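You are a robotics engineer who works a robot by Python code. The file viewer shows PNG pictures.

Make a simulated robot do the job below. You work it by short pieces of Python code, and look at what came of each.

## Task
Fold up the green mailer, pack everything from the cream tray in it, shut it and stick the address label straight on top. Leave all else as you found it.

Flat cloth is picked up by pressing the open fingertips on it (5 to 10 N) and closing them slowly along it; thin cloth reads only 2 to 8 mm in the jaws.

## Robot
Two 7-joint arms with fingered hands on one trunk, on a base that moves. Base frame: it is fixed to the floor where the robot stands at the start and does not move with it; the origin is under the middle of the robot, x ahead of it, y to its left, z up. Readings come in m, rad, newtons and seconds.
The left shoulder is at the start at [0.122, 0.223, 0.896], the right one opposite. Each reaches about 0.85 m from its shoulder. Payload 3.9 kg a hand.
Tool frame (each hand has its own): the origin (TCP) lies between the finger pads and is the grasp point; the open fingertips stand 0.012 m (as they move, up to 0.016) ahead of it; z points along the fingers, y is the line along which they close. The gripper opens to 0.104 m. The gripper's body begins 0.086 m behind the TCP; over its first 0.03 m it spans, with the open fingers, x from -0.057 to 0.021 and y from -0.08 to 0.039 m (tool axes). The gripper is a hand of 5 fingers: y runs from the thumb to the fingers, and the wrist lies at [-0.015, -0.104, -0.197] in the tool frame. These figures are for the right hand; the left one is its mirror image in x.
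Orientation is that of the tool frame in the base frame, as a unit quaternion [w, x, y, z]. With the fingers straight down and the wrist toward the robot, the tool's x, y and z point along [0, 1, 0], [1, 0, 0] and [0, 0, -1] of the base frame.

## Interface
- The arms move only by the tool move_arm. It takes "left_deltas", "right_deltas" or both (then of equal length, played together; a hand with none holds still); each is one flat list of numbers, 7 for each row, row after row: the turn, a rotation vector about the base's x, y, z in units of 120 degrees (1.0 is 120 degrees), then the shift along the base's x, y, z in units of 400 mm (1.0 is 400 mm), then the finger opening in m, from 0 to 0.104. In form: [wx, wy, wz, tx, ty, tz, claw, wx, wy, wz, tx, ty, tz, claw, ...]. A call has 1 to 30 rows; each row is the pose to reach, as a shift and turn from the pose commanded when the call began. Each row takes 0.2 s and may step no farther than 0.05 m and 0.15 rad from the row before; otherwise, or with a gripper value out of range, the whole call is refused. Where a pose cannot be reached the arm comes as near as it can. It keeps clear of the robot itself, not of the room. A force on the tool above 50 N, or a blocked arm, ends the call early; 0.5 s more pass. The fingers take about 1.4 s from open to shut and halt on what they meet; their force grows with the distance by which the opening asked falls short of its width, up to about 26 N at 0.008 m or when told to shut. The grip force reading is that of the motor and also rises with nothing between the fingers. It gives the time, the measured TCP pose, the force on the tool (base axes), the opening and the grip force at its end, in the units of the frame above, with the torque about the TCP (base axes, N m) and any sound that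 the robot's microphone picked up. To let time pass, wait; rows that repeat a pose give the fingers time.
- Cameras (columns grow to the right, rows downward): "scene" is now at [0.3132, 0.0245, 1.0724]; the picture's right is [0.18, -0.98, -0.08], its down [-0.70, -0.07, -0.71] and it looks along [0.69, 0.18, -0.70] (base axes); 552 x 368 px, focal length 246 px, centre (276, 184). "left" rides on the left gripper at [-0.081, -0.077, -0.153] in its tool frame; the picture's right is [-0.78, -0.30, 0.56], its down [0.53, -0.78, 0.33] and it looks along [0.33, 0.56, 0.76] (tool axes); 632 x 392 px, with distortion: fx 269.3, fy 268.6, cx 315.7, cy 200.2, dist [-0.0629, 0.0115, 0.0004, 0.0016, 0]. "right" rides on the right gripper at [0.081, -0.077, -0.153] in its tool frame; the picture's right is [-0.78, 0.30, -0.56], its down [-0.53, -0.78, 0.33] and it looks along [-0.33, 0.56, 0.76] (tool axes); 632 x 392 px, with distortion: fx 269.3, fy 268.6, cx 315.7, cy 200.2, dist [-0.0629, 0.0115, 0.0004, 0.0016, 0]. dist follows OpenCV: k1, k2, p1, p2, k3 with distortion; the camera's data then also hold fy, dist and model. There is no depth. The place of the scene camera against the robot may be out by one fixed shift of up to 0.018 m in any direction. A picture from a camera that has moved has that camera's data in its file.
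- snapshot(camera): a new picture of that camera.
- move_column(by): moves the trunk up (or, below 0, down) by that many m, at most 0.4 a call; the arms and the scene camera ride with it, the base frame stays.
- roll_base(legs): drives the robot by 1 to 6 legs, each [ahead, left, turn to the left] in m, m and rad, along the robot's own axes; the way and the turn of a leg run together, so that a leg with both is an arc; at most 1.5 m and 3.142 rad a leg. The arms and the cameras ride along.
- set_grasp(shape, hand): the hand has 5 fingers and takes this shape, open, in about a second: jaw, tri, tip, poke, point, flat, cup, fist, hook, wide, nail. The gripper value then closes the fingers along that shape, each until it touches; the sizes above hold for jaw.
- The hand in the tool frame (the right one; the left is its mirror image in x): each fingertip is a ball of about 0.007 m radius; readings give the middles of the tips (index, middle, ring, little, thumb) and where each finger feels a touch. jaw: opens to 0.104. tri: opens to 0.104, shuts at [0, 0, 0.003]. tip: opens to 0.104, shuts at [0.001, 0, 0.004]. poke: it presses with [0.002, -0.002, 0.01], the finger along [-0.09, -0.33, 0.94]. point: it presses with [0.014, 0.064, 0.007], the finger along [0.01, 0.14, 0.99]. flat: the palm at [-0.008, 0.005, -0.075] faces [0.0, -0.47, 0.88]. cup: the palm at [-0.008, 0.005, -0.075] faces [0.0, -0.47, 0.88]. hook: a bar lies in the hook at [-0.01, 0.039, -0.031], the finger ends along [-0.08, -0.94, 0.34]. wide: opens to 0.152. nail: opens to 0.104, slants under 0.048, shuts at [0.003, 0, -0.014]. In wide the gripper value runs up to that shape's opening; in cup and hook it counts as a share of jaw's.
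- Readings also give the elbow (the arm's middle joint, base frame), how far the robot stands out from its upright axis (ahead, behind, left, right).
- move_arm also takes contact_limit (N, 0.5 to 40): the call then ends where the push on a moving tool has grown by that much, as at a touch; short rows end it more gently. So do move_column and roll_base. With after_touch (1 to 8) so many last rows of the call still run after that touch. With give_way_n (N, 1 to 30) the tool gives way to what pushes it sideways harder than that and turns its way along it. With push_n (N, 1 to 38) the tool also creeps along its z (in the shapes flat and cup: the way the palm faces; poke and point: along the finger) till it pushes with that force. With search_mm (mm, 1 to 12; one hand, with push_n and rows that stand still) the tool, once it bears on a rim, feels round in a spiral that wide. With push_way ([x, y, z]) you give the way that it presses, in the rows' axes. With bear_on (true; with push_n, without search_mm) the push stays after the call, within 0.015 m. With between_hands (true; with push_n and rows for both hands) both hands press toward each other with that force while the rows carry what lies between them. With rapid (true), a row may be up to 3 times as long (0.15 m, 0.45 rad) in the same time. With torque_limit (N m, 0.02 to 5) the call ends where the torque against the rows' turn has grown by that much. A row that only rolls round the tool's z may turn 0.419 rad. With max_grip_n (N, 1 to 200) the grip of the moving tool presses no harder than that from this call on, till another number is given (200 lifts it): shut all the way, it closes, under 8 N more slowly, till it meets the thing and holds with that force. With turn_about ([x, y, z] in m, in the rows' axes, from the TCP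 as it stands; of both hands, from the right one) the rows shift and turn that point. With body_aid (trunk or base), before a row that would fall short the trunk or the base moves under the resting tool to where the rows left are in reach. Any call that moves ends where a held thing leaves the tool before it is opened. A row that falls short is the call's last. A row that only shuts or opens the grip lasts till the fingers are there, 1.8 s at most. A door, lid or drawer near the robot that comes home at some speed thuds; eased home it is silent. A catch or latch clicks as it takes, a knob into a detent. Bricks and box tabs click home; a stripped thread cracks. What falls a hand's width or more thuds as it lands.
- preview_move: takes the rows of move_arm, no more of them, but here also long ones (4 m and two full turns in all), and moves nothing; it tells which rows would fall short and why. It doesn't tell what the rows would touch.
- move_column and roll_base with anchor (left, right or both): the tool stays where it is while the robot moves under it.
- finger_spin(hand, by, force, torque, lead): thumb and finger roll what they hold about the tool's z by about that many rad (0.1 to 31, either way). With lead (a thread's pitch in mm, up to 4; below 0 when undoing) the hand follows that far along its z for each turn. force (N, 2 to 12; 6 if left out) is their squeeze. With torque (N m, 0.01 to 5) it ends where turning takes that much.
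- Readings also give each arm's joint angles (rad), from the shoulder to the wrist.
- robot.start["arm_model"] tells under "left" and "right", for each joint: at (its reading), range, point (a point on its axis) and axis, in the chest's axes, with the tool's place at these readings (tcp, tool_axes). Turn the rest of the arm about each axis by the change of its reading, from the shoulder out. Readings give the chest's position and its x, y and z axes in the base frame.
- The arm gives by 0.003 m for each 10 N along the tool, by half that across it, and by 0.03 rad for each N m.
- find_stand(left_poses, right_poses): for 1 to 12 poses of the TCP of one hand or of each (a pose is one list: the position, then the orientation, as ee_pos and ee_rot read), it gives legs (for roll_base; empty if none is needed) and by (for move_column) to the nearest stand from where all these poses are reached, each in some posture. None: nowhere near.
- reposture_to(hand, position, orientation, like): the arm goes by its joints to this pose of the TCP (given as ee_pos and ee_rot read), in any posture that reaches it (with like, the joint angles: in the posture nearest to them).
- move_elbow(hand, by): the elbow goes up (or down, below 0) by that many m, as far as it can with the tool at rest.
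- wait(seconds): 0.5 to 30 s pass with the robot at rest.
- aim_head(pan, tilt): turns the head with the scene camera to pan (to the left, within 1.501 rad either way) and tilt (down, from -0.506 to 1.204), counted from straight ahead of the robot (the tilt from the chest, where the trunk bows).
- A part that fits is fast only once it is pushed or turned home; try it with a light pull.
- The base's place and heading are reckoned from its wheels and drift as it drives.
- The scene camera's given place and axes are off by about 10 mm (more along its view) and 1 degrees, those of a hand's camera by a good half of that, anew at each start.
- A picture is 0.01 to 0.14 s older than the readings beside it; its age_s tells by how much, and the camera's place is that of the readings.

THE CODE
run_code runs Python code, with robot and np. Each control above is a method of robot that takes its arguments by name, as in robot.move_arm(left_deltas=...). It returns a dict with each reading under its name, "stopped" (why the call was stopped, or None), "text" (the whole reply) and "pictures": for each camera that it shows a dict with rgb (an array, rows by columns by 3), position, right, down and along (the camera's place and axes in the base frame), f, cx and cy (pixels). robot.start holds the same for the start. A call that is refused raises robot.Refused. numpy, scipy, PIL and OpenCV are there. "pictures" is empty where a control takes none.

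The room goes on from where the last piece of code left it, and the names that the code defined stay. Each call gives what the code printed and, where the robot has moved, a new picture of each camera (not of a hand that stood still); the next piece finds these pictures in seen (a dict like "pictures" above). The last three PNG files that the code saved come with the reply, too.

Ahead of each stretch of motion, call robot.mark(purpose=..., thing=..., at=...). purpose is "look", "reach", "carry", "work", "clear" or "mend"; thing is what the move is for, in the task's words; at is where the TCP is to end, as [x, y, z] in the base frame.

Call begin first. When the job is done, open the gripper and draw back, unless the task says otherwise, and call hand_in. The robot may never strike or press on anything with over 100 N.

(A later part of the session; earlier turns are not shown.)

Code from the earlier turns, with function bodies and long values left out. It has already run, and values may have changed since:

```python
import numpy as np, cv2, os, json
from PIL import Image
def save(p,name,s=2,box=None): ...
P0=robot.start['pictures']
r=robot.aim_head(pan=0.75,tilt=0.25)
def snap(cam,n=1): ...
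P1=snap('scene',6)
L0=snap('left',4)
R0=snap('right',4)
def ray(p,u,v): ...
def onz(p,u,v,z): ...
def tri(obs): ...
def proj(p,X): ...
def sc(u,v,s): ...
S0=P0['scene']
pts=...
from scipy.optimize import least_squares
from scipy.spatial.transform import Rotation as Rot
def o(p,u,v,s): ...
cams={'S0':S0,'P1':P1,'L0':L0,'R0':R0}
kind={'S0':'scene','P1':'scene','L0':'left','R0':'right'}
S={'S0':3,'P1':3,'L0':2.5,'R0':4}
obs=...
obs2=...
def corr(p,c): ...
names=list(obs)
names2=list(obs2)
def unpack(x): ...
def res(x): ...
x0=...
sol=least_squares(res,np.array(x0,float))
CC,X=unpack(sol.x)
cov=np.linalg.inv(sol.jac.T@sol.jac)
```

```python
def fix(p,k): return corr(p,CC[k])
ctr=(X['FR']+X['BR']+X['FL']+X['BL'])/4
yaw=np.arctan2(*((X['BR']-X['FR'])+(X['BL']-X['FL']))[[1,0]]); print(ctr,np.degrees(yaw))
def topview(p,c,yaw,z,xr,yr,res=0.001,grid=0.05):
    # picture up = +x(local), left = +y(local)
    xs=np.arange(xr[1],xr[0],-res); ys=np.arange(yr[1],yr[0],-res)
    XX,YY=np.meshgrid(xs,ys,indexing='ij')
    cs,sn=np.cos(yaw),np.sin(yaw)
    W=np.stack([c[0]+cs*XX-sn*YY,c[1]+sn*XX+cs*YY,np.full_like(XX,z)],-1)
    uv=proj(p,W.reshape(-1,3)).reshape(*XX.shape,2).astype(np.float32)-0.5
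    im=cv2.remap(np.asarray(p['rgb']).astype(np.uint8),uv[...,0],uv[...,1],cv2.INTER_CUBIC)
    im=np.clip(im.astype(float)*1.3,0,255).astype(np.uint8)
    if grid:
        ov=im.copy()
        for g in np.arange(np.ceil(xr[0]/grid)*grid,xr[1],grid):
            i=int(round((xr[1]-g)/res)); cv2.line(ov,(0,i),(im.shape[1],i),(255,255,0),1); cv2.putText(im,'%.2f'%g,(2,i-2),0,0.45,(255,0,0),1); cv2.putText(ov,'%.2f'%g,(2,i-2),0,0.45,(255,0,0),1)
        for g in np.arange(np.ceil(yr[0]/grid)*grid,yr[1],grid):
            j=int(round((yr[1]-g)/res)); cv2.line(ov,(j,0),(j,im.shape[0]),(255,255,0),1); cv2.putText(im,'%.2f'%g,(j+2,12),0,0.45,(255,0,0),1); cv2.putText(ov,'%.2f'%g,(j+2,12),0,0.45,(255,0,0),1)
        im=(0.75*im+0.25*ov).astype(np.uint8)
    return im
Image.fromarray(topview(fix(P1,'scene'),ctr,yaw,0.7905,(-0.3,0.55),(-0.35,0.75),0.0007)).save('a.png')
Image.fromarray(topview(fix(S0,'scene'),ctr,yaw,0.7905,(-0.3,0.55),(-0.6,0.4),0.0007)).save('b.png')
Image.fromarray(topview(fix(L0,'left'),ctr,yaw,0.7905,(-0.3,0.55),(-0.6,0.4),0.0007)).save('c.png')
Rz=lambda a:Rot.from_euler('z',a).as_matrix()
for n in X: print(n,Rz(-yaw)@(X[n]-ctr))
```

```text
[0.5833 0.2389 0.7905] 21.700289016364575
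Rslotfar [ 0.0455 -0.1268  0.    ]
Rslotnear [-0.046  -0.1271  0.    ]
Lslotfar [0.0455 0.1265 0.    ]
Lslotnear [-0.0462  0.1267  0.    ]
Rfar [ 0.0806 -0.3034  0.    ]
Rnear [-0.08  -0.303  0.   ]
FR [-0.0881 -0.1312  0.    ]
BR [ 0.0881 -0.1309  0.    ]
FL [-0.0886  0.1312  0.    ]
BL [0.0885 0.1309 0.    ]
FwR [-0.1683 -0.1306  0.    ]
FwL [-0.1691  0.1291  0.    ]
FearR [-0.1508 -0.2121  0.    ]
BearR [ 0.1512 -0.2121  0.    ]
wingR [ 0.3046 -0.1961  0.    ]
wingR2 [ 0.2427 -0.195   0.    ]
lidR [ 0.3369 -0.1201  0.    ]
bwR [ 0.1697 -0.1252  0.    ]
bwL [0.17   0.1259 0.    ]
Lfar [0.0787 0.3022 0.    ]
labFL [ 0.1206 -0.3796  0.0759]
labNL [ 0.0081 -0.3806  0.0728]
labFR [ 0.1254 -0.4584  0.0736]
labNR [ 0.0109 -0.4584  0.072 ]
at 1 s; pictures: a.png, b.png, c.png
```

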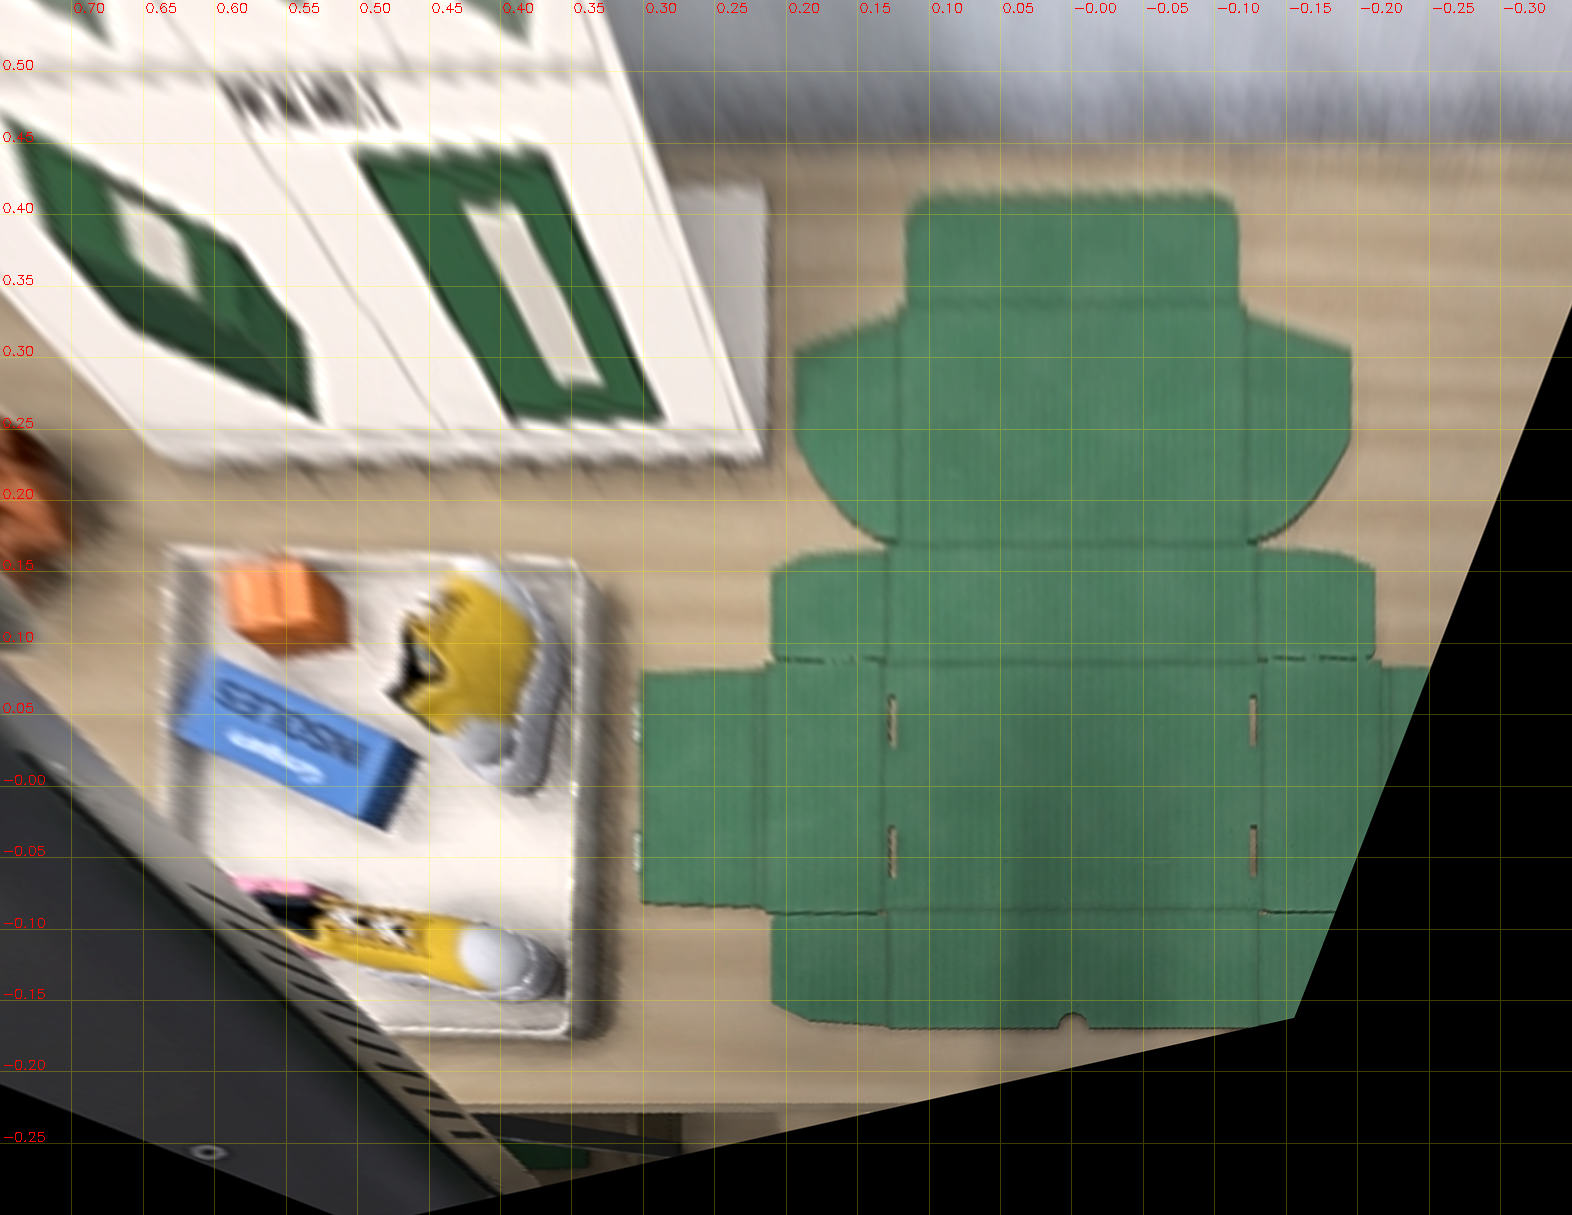

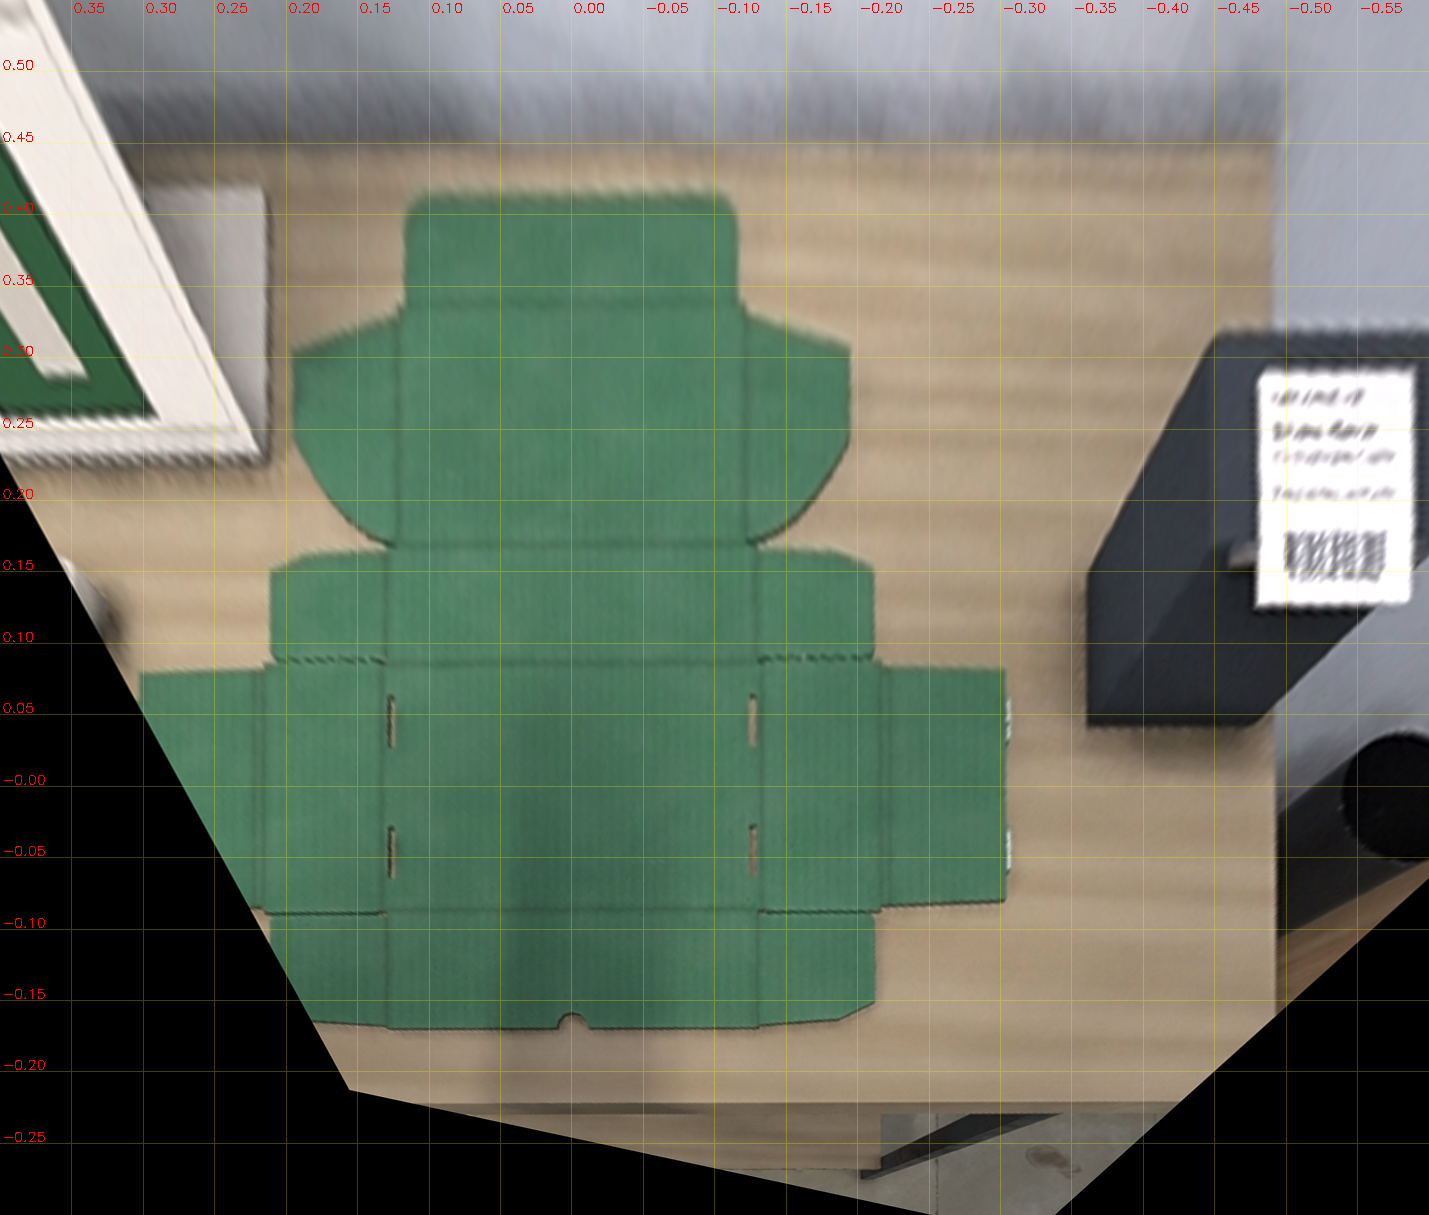

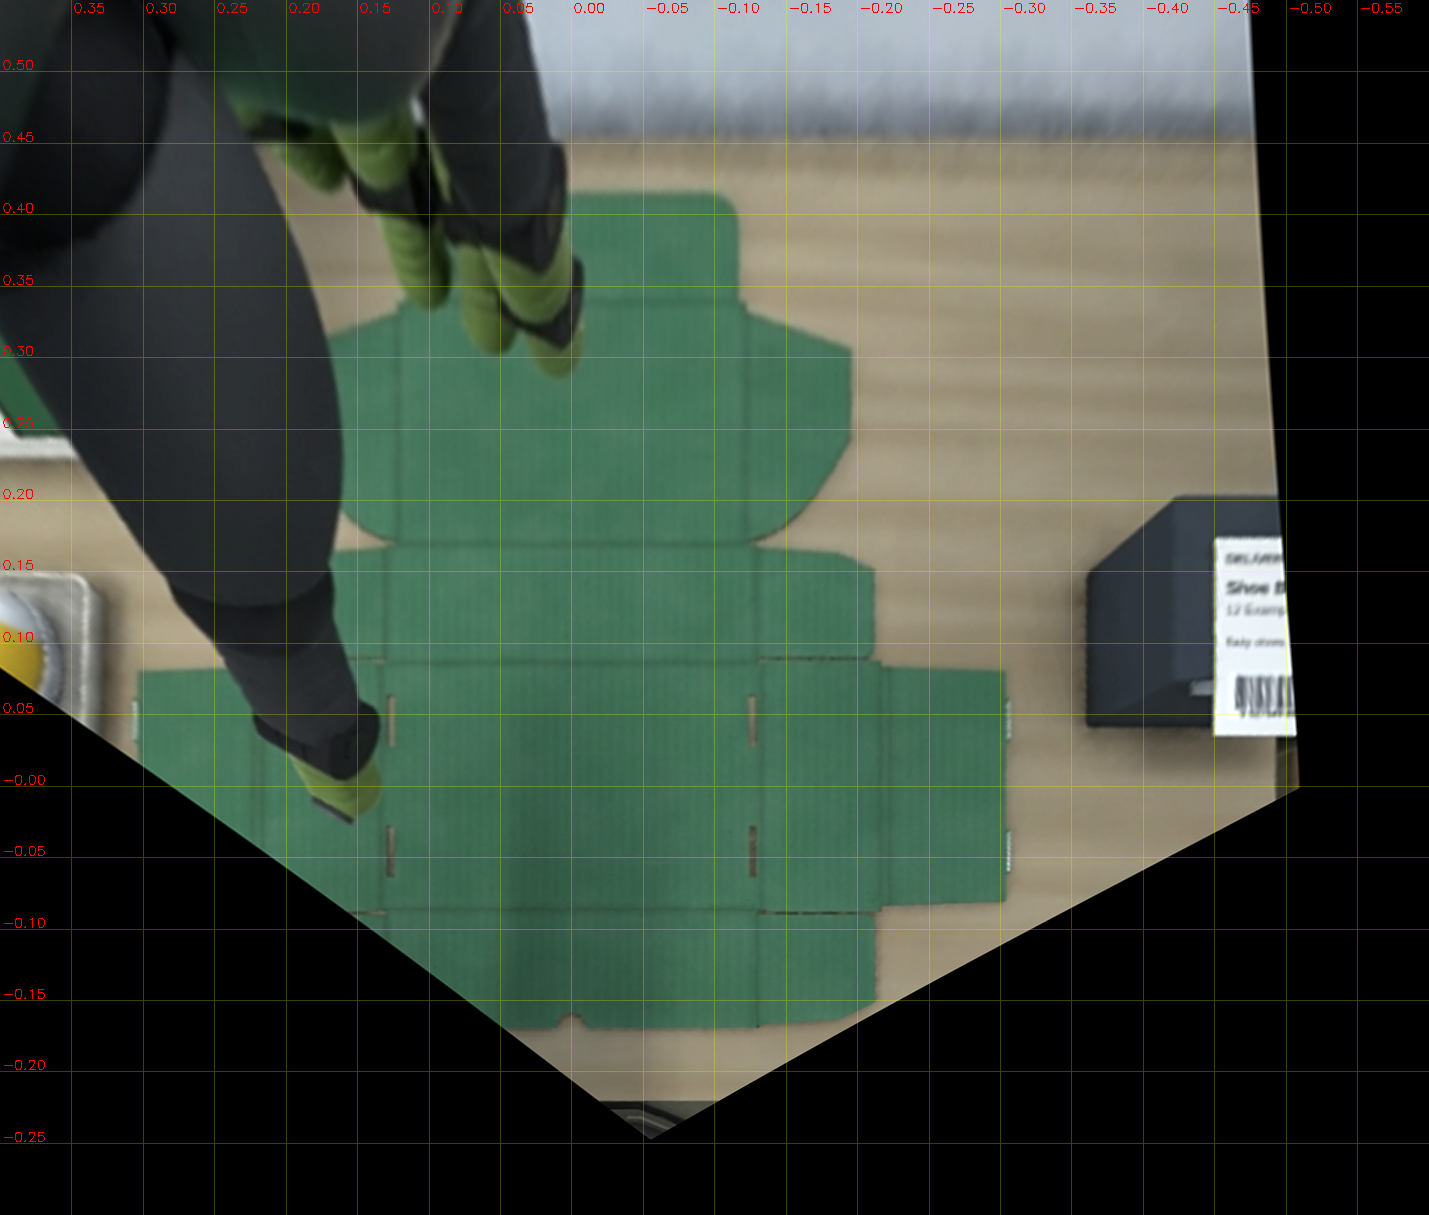

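```python
cc={k:fix(cams[k],kind[k]) for k in cams}
for n,ob in obs.items():
    Xn,e=tri([(cc[k],u/S[k],v/S[k]) for k,(u,v) in ob.items()])
    print(n,Rz(-yaw)@(Xn-ctr),e)
save(S0,'a.png',8,(250,90,410,260))
save(R0,'b.png',8,(80,50,240,200))
save(R0,'c.png',3,(0,150,400,392))
for u,v in [(50,328),(80,340),(108,362),(115,385),(0,330)]:
    print([Rz(0)@onz(cc['R0'],u,v,z) for z in (0.2,0.3)])
print(onz(cc['R0'],197,273,0),onz(cc['S0'],390,348,0))
```

```text
Rslotfar [ 0.0454 -0.1267  0.0002] [0.0008, 0.0004, 0.0003, 0.0005]
Rslotnear [-0.0461 -0.127   0.    ] [0.0003, 0.0005, 0.0002, 0.0004]
Lslotfar [ 0.0461  0.1269 -0.0009] [0.0005, 0.0002, 0.0005]
Lslotnear [-0.0457  0.1271 -0.0009] [0.0004, 0.0003, 0.0007]
Rfar [ 0.0803 -0.3032  0.0004] [0.0002, 0.0004, 0.0006]
Rnear [-0.0798 -0.3033 -0.0007] [0.0004, 0.0005, 0.0002]
FR [-0.0883 -0.1311  0.0008] [0.0004, 0.0004, 0.0003, 0.0005]
BR [ 0.0881 -0.1309  0.    ] [0.0004, 0.0007, 0.0008, 0.0011]
FL [-0.0888  0.131   0.0005] [0.0004, 0.0001, 0.0004]
BL [0.0872 0.1301 0.0015] [0.0007, 0.0009, 0.001]
FwR [-0.1682 -0.1306 -0.0008] [0.0001, 0.0001, 0.0001]
FwL [-0.1697  0.1281  0.0014] [0.0002, 0.0002]
FearR [-0.1507 -0.2122 -0.0005] [0.0004, 0.0005, 0.0002]
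BearR [ 0.1507 -0.2118  0.0004] [0.0006, 0.0005, 0.0015, 0.001]
wingR [ 0.3038 -0.1957  0.0005] [0.001, 0.0005, 0.0015]
wingR2 [ 0.2423 -0.1948  0.0002] [0.0009, 0.0004, 0.0006]
lidR [ 0.3382 -0.1203 -0.0009] [0.0005, 0.0006, 0.0007]
bwR [ 0.1676 -0.1257  0.0018] [0.0032, 0.0011, 0.0008, 0.0014]
bwL [ 0.1708  0.1266 -0.0006] [0.001, 0.001, 0.002]
Lfar [0.0785 0.302  0.0001] [0.0002, 0.0003, 0.0003]
[array([0.2746, 0.0255, 0.2   ]), array([0.2852, 0.0116, 0.3   ])]
[array([ 0.2729, -0.0528,  0.2   ]), array([ 0.2837, -0.059 ,  0.3   ])]
[array([ 0.2477, -0.1455,  0.2   ]), array([ 0.261 , -0.1424,  0.3   ])]
[array([ 0.2037, -0.1931,  0.2   ]), array([ 0.2214, -0.1853,  0.3   ])]
[array([0.2357, 0.1133, 0.2   ]), array([0.2502, 0.0907, 0.3   ])]
[ 0.6027 -0.2648  0.    ] [ 0.5934 -0.2581  0.    ]
at 1 s; pictures: a.png, b.png, c.png
```

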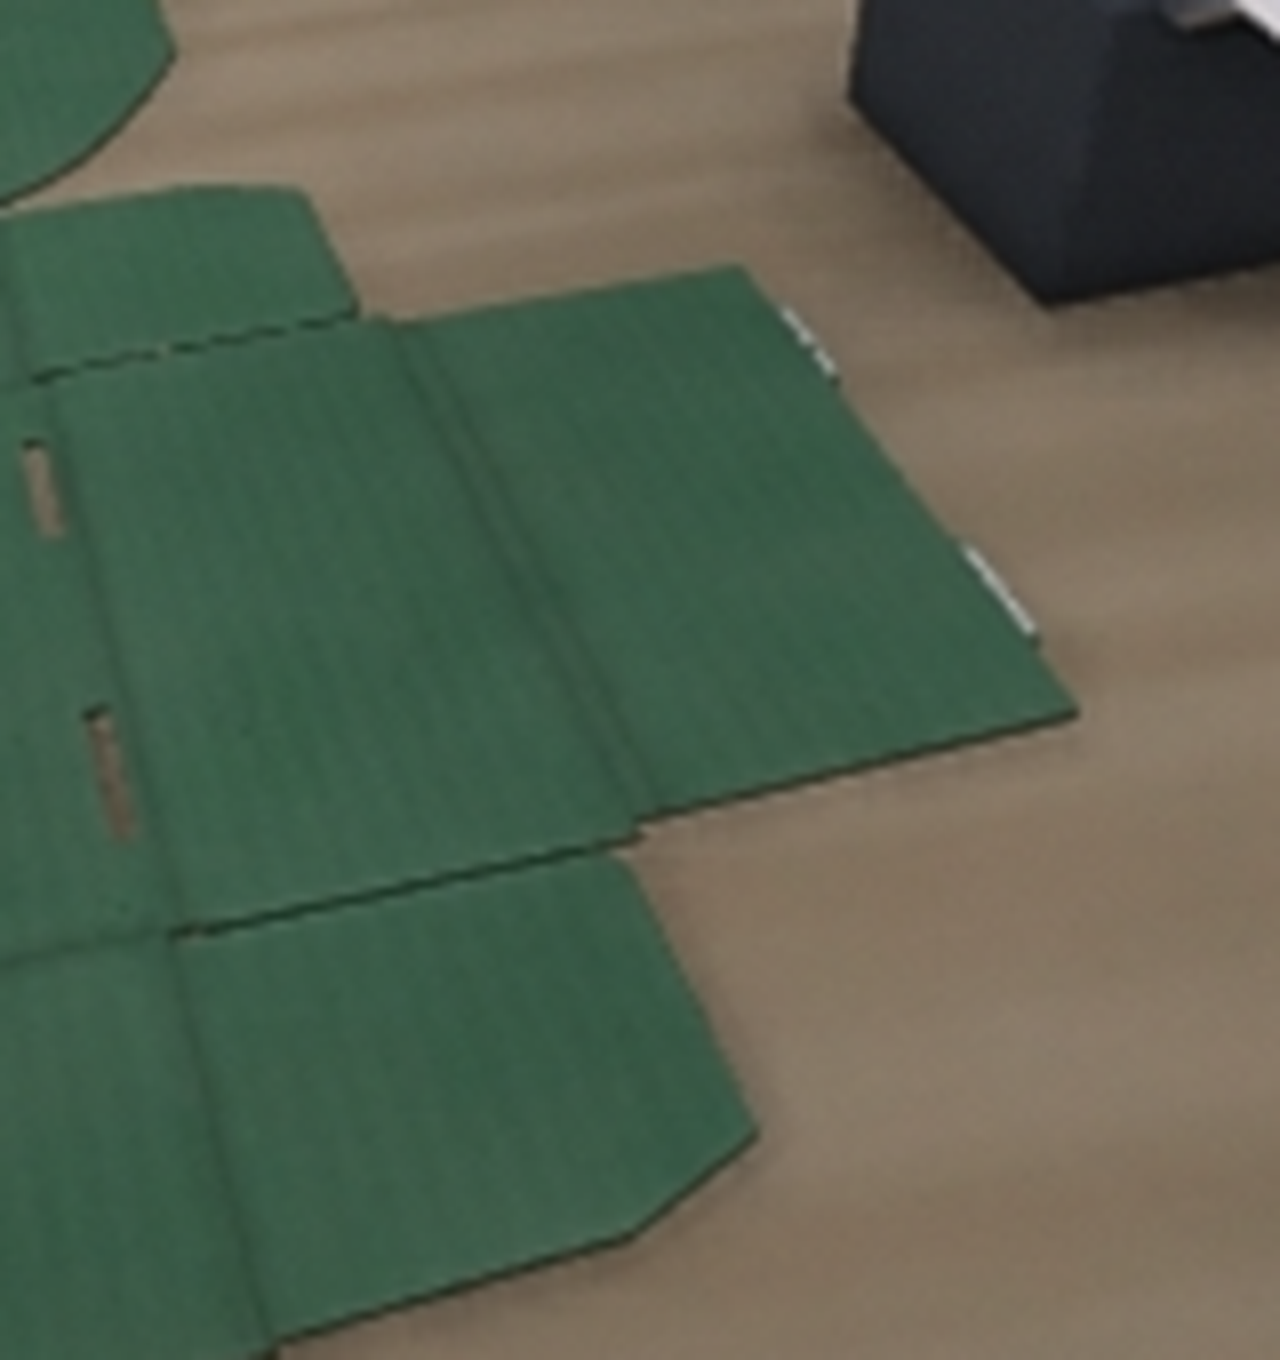

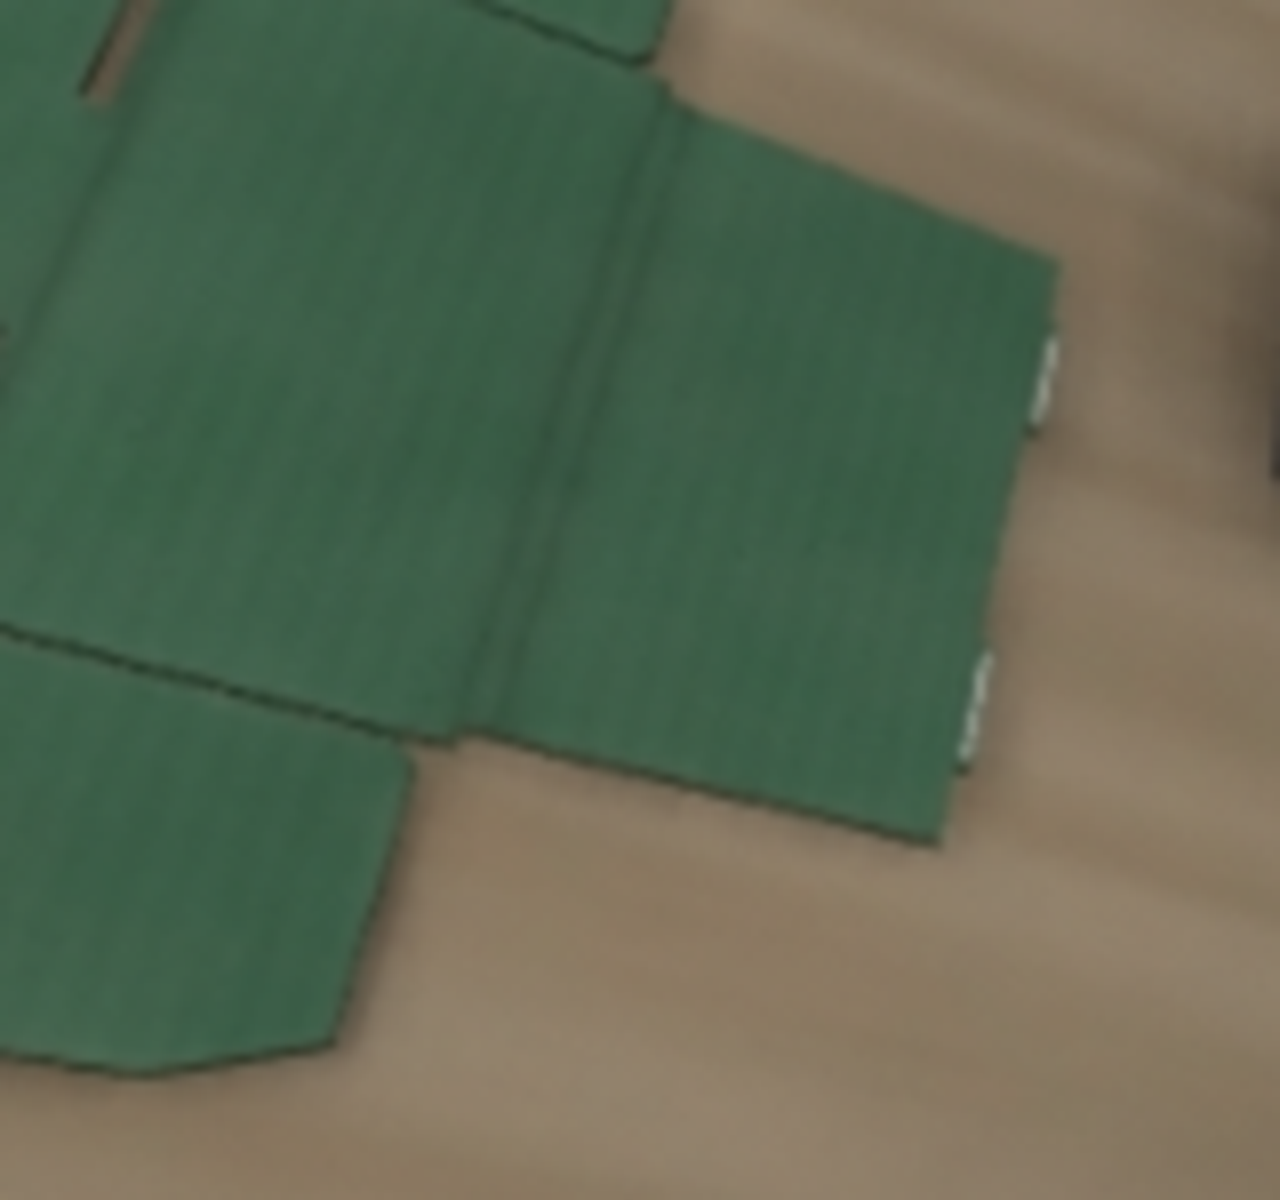

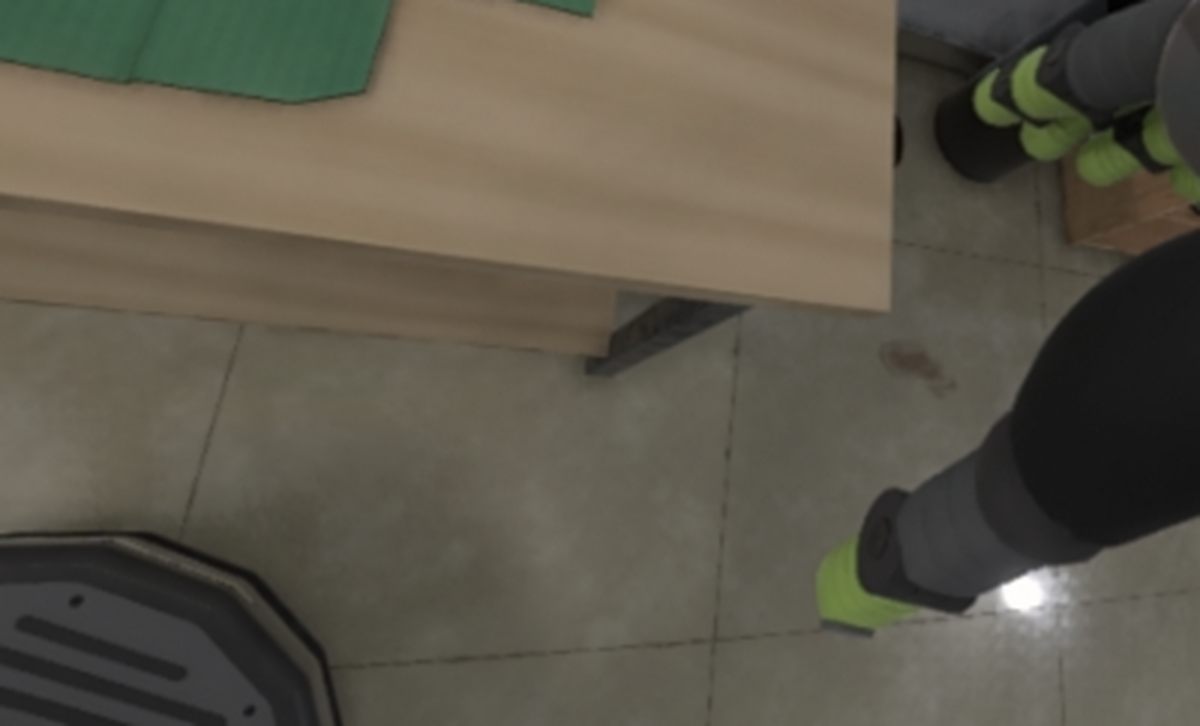

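```python
AM=robot.start['arm_model']
def q2R(q): return Rot.from_quat([q[1],q[2],q[3],q[0]]).as_matrix()
def R2q(R):
    q=Rot.from_matrix(R).as_quat(); return [float(q[3]),float(q[0]),float(q[1]),float(q[2])]
def rv(a,t):
    a=np.asarray(a,float);a=a/np.linalg.norm(a);K=np.array([[0,-a[2],a[1]],[a[2],0,-a[0]],[-a[1],a[0],0]])
    return np.eye(3)+np.sin(t)*K+(1-np.cos(t))*K@K
def fk(h,q):
    m=AM[h];R=np.eye(3);t=np.zeros(3);P=[];A=[]
    for i in range(7):
        p=np.array(m['point'][i]);a=np.array(m['axis'][i])
        P.append(R@p+t);A.append(R@a)
        Ri=rv(a,q[i]-m['at'][i]); t=R@(p-Ri@p)+t; R=R@Ri
    return R@np.array(m['tcp'])+t,R@np.array(m['tool_axes']).T,np.array(P),np.array(A)
st=r
Cp=np.array(st['chest position']);CR=np.array(st['chest axes']).T
for h in('left','right'):
    p,R,P,A=fk(h,st[h+'_joint angles']); print(Cp+CR@p,st[h+'_ee_pos']); print((CR@R).round(2)); print((R.T@(P-p).T).T, R.T@A[6])
RS=np.array([[0,1,0],[1,0,0],[0,0,-1.]]).T
d2r=np.radians
def ori(yaw=0,tilt=0,roll=0):
    # tilt>0: fingers point forward (thumb side low); roll about the fingers' horizontal heading; yaw about vertical
    return Rz(d2r(yaw))@rv([1,0,0],d2r(roll))@rv([0,1,0],-d2r(tilt))@RS
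BO=ctr.copy(); BY=yaw
def W(p): return BO+Rz(BY)@np.asarray(p,float)
def WR(R): return Rz(BY)@R
def B(p): return (np.asarray(p,float)-BO)@Rz(BY)
def BR(R): return Rz(-BY)@R
def pose(p,R): return [float(v) for v in W(p)]+R2q(WR(R))
rp=[pose([-0.17,-0.05,0.01],ori(0,25)),pose([-0.09,-0.27,0.01],ori(0,25)),pose([0.13,-0.21,0.01],ori(70,25)),pose([0.09,-0.1,0.3],ori(60,60)),pose([0,-0.05,0.01],ori(45,0)),pose([0.02,-0.42,0.075],ori(0,60))]
lp=[pose([-0.09,0.27,0.01],ori(0,25)),pose([0.13,0.21,0.01],ori(-70,25)),pose([0,0.05,0.01],ori(-45,0)),pose([0.1,0.53,0.02],ori(0,0)),pose([-0.12,0.45,0.03],ori(0,0))]
print(robot.find_stand(left_poses=lp,right_poses=rp))
```

```text
[0.5538 0.2371 1.0727] [0.5571, 0.2371, 1.0699]
[[-0.  1.  0.]
 [ 1.  0.  0.]
 [ 0.  0. -1.]]
[[-0.0832 -0.4311  0.1763]
 [-0.0137 -0.431   0.1763]
 [ 0.0481 -0.3645  0.1388]
 [ 0.1791 -0.2049  0.037 ]
 [ 0.136  -0.1639 -0.042 ]
 [ 0.015  -0.1045 -0.1972]
 [ 0.015  -0.0713 -0.1533]] [ 0.     -0.6018 -0.7986]
[ 0.4555 -0.1972  1.0536] [0.4588, -0.197, 1.0524]
[[ 0.  1.  0.]
 [ 1. -0. -0.]
 [-0.  0. -1.]]
[[ 0.0435 -0.3325  0.158 ]
 [-0.026  -0.3324  0.158 ]
 [-0.0949 -0.2775  0.1144]
 [-0.2429 -0.1447 -0.0016]
 [-0.1771 -0.1237 -0.0724]
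 [-0.015  -0.1045 -0.1973]
 [-0.015  -0.0713 -0.1533]] [0.     0.6018 0.7987]
{'stopped': None, 'text': 'legs: [[0.15, 0.075, 0.0], [0.0, 0.0, 0.262]]\nby: 0.2', 'legs': [[0.15, 0.075, 0.0], [0.0, 0.0, 0.262]], 'by': 0.2, 'pictures': {}}
at 1 s; pictures: scene
```

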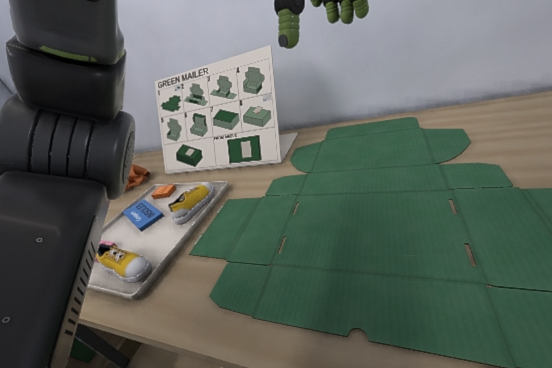

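```python
def ik(h,p,R,q0,Cp,CR,it=60,mid=0.02):
    # p,R in world
    pc=CR.T@(p-Cp);Rc=CR.T@R;q=np.array(q0,float);rg=np.array(AM[h]['range']);lo,hi=rg[:,0]+0.02,rg[:,1]-0.02
    qm=rg.mean(1);w=(hi-lo)/2
    for k in range(it):
        pp,RR,P,A=fk(h,q)
        e=np.r_[pc-pp,0.25*Rot.from_matrix(Rc@RR.T).as_rotvec()]
        J=np.vstack([np.cross(A,pp-P).T,0.25*A.T])
        Ji=J.T@np.linalg.inv(J@J.T+1e-4*np.eye(6))
        u=(q-qm)/w
        dq=Ji@e+(np.eye(7)-Ji@J)@(-(0.1 if k<it-10 else 0)*u**5*w)
        n=np.abs(dq).max()
        if n>0.3:dq*=0.3/n
        q=np.clip(q+dq,lo,hi)
    pp,RR,P,A=fk(h,q)
    return q,np.linalg.norm(pc-pp),np.linalg.norm(Rot.from_matrix(Rc@RR.T).as_rotvec()),np.minimum(q-rg[:,0],rg[:,1]-q).min(),Cp+CR@P[3]
tests=[('right',[-0.17,-0.05,0.01],ori(0,25)),('right',[-0.06,-0.05,0.08],ori(0,0)),('right',[-0.06,-0.05,0.08],ori(0,-25)),('right',[-0.09,-0.27,0.01],ori(0,25)),('right',[0.13,-0.21,0.01],ori(70,25)),('right',[0.13,-0.21,0.01],ori(90,25)),('right',[0.0,-0.12,0.06],ori(90,0)),('right',[0.0,-0.12,0.06],ori(-90,0)),('right',[0.09,-0.1,0.3],ori(60,60)),('right',[0,-0.05,0.01],ori(45,0)),('right',[0.02,-0.42,0.075],ori(0,75)),('right',[-0.05,0,0.09],ori(0,75)),('right',[0.1,0,0.33],ori(0,45)),('left',[0.1,0.53,0.02],ori(0,0)),('left',[-0.12,0.45,0.03],ori(0,0)),('left',[-0.12,0.45,0.03],ori(30,0))]
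for d,zz,bow in[(0.63,1.11,0.2),(0.55,1.11,0.2),(0.50,1.11,0.2),(0.50,1.2,0.1),(0.55,1.0,0.3)]:
    Cp_=W([-d+0.05,0,0]);Cp_[2]=zz;CR_=Rz(BY)@rv([0,1,0],bow)
    out=[]
    for h,p,R in tests:
        q,e,er,mg,el=ik(h,W(p),WR(R),st[h+'_joint angles'],Cp_,CR_)
        out.append('%.2f'%mg if e<0.003 and er<0.02 else 'X%.2f'%e)
    print(d,zz,out)
```

```text
0.63 1.11 ['0.11', '0.67', '0.64', 'X0.05', 'X0.11', 'X0.15', 'X0.05', '0.22', 'X0.04', '0.14', 'X0.24', 'X0.06', '0.27', 'X0.00', '0.66', '0.56']
0.55 1.11 ['0.03', '0.38', '0.61', 'X0.09', 'X0.07', 'X0.10', 'X0.04', '0.24', 'X0.03', '0.53', 'X0.08', 'X0.08', '0.29', '0.99', '0.42', '0.31']
0.5 1.11 ['X0.00', '0.22', '0.52', 'X0.13', 'X0.06', 'X0.07', 'X0.03', '0.26', '0.50', '0.52', 'X0.16', 'X0.08', '0.34', '1.20', '0.30', '0.18']
0.5 1.2 ['X0.05', '0.31', '0.58', 'X0.18', 'X0.07', 'X0.10', 'X0.04', '0.30', '0.47', '0.42', 'X0.24', 'X0.12', '0.20', '1.10', '0.44', '0.32']
0.55 1.0 ['X0.04', '0.41', '0.48', 'X0.04', 'X0.05', 'X0.08', 'X0.03', '0.15', 'X0.02', '0.38', 'X0.27', 'X0.03', '0.46', '0.89', '0.39', '0.27']
at 1 s; pictures: none, as the robot has not moved
```

```python
rng=np.random.default_rng(0)
def ikm(h,p,R,Cp,CR,n=8,q0=None):
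    rg=np.array(AM[h]['range']);out=[]
    for i in range(n):
        s=rng.uniform(rg[:,0],rg[:,1])*0.7+0.3*rg.mean(1)
        if i==0 and q0 is not None:s=q0
        q,e,er,mg,el=ik(h,p,R,s,Cp,CR)
        if e<0.003 and er<0.02: out.append((mg,q,el))
    return sorted(out,key=lambda t:-t[0])
d,zz,bow=0.55,1.11,0.2
Cp_=W([-d+0.05,0,0]);Cp_[2]=zz;CR_=Rz(BY)@rv([0,1,0],bow)
for h,p,R in tests:
    o_=ikm(h,W(p),WR(R),Cp_,CR_,10)
    print(h,p,R[:,2].round(2))
    seen_=[]
    for mg,q,el in o_:
        key=(q[5]>0,q[2]>0)
        if key in seen_: continue
        seen_.append(key); print('    ',round(mg,2),q.round(2),B(el).round(2))
```

```text
right [-0.17, -0.05, 0.01] [ 0.42  0.   -0.91]
     0.08 [ 0.17  0.29 -1.03  2.43  2.37  1.52 -2.29] [-0.46 -0.3  -0.01]
     0.08 [-0.15  0.04 -0.78  2.43 -0.83 -1.21  0.55] [-0.56 -0.22 -0.  ]
right [-0.06, -0.05, 0.08] [ 0.  0. -1.]
     0.38 [ 1.94  0.48 -1.87  2.13 -2.22  1.39 -1.36] [-0.17 -0.36  0.36]
     0.38 [ 1.72  0.52 -1.64  2.13  0.84 -1.55  1.65] [-0.17 -0.37  0.3 ]
right [-0.06, -0.05, 0.08] [-0.42  0.   -0.91]
     0.52 [ 1.78  0.47 -1.61  1.8   1.37 -1.49  1.34] [-0.16 -0.35  0.31]
right [-0.09, -0.27, 0.01] [ 0.42  0.   -0.91]
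     0.11 [ 1.11  1.35 -1.62  2.41 -0.25 -1.07  1.71] [-0.39 -0.54  0.26]
     0.11 [-0.07  0.14  0.19  2.41  0.25 -1.07 -0.02] [-0.53 -0.27 -0.01]
right [0.13, -0.21, 0.01] [ 0.14  0.4  -0.91]
     0.79 [ 1.28  0.63 -1.07  0.82 -0.9   1.1   1.68] [-0.22 -0.4   0.19]
     0.7 [ 1.11  0.48 -0.48  0.82  1.71 -1.3  -1.36] [-0.22 -0.37  0.15]
     0.35 [ 1.69 -0.06  2.15  0.82  2.18  1.63  0.99] [-0.14 -0.22  0.28]
right [0.13, -0.21, 0.01] [ 0.    0.42 -0.91]
right [0.0, -0.12, 0.06] [ 0.  0. -1.]
     0.78 [ 1.8   0.72 -1.79  1.53 -1.    0.95  2.15] [-0.2  -0.42  0.32]
right [0.0, -0.12, 0.06] [ 0.  0. -1.]
     0.24 [ 1.98  0.18 -2.06  1.45 -1.53  1.76 -0.38] [-0.14 -0.26  0.37]
right [0.09, -0.1, 0.3] [ 0.43  0.75 -0.5 ]
     0.88 [ 1.78  0.94 -1.6   1.63  0.38  0.39  1.22] [-0.26 -0.48  0.31]
     0.65 [ 0.97  0.25 -0.01  1.63  1.5  -1.1  -0.7 ] [-0.23 -0.3   0.1 ]
     0.63 [ 0.97  0.23  0.01  1.63  1.48 -1.13 -0.7 ] [-0.23 -0.3   0.1 ]
     0.18 [-0.8   2.39  0.68  1.63  1.28  0.73  0.64] [-0.25 -0.44  0.43]
right [0, -0.05, 0.01] [ 0.  0. -1.]
     0.71 [ 1.43  0.64 -1.47  1.8   1.02 -0.94  0.46] [-0.2  -0.4   0.22]
     0.53 [ 1.78  0.6  -1.92  1.8  -2.05  0.68 -2.48] [-0.18 -0.39  0.31]
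right [0.02, -0.42, 0.075] [ 0.97  0.   -0.26]
     0.81 [-0.01  0.91 -0.16  1.71  1.18  0.65 -0.34] [-0.49 -0.48  0.11]
     0.81 [0.   0.54 0.2  1.71 0.31 0.37 0.28] [-0.5  -0.39  0.03]
     0.36 [ 0.32 -0.05  0.78  1.71  1.81 -0.78 -1.69] [-0.41 -0.22 -0.01]
     0.3 [ 0.64  1.29 -1.2   1.71 -1.49 -1.15  2.71] [-0.41 -0.53  0.22]
right [-0.05, 0, 0.09] [ 0.97  0.   -0.26]
     0.59 [ 0.36  0.24 -1.07  1.92 -1.63 -1.08  1.53] [-0.4  -0.28 -0.  ]
     0.43 [ 0.08  0.03 -0.76  1.92  1.21  0.72 -1.51] [-0.49 -0.22 -0.02]
right [0.1, 0, 0.33] [ 0.71  0.   -0.71]
     0.48 [ 1.9   0.34 -1.45  1.83  0.31 -1.53  1.44] [-0.15 -0.31  0.35]
     0.29 [ 2.33  0.28 -1.95  1.83 -2.57  1.33 -1.29] [-0.19 -0.3   0.48]
left [0.1, 0.53, 0.02] [ 0.  0. -1.]
     0.84 [ 0.98  0.81 -0.24  1.02  0.92 -1.17 -0.26] [-0.29  0.46  0.16]
     0.58 [ 1.23  0.21  0.97  1.02 -0.21 -1.42 -0.94] [-0.19  0.31  0.16]
left [-0.12, 0.45, 0.03] [ 0.  0. -1.]
     0.42 [ 0.36  1.87 -0.71  2.09 -2.14  0.42 -2.29] [-0.46  0.54  0.4 ]
     0.42 [ 1.2   1.75 -1.38  2.09  1.09 -0.63  0.61] [-0.49  0.55  0.34]
     0.42 [-0.04  0.82  0.53  2.09  0.93 -1.41  0.07] [-0.5   0.47  0.1 ]
     0.26 [-0.68  1.28  0.73  2.09 -2.06  0.91 -2.74] [-0.52  0.54  0.25]
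left [-0.12, 0.45, 0.03] [ 0.  0. -1.]
     0.31 [ 1.14  1.66 -1.3   2.2   0.73 -1.04  1.38] [-0.47  0.55  0.32]
     0.31 [ 1.15  1.66 -1.3   2.2  -2.41  1.05 -1.76] [-0.47  0.55  0.32]
     0.31 [-0.25  1.21  0.35  2.21  0.69 -1.32  1.04] [-0.5   0.53  0.2 ]
at 1 s; pictures: none, as the robot has not moved
```

```python
def show(r,hs=('left','right')):
    print('t',r['time'],'stopped',r['stopped'])
    for h in hs:
        print(h,'B',B(r[h+'_ee_pos']),'F',(np.array(r[h+'_contact_force'])@Rz(BY)).round(1),'M',r[h+'_moment'],'w',r[h+'_grip_width'],'gf',r[h+'_grasp_force'],r[h+'_shape'],'q',r[h+'_joint angles'],'el',B(r[h+'_elbow']).round(2))
    known=('time','left_ee','right_ee','left_con','right_con','left_mom','right_mom','left_gr','right_gr','left_shape','right_shape','left_fingertips','right_fingertips','left_joint','right_joint','left_elbow','right_elbow','trunk','robot x','stands','chest','head')
    for l in r['text'].split('\n'):
        if not l.startswith(known): print('  >>',l)
robot.mark(purpose="reach",thing="green mailer",at=[0.5571,0.2371,1.0699])
st=robot.move_column(by=0.2,anchor='both')
show(st); print(st['chest position'],st['chest axes'],st['trunk travel left (down, up)'],st['stands out'])
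```

```text
t 5.0 stopped None
left B [-0.0263  0.0082  0.28  ] F [-0.8  0.2 -0.5] M [0.03, 0.0, -0.08] w 0.1036 gf 0.0 jaw q [1.744, 0.862, -1.276, 1.721, 1.21, -1.494, 0.82] el [-0.22  0.33  0.37]
right B [-0.2774 -0.3585  0.2623] F [0.6 0.6 0. ] M [0.02, 0.02, 0.04] w 0.1035 gf 0.1 jaw q [1.929, 0.965, -1.494, 2.126, -1.859, 1.494, -1.977] el [-0.6  -0.54  0.4 ]
[-0.007, 0.0005, 1.1339] [[0.9973, 0.0, -0.0741], [0.0, 1.0, -0.0001], [0.0741, 0.0001, 0.9973]] [-0.25, 0.141] [0.632, 0.393, 0.534, 0.546]
at 5 s; pictures: scene
```

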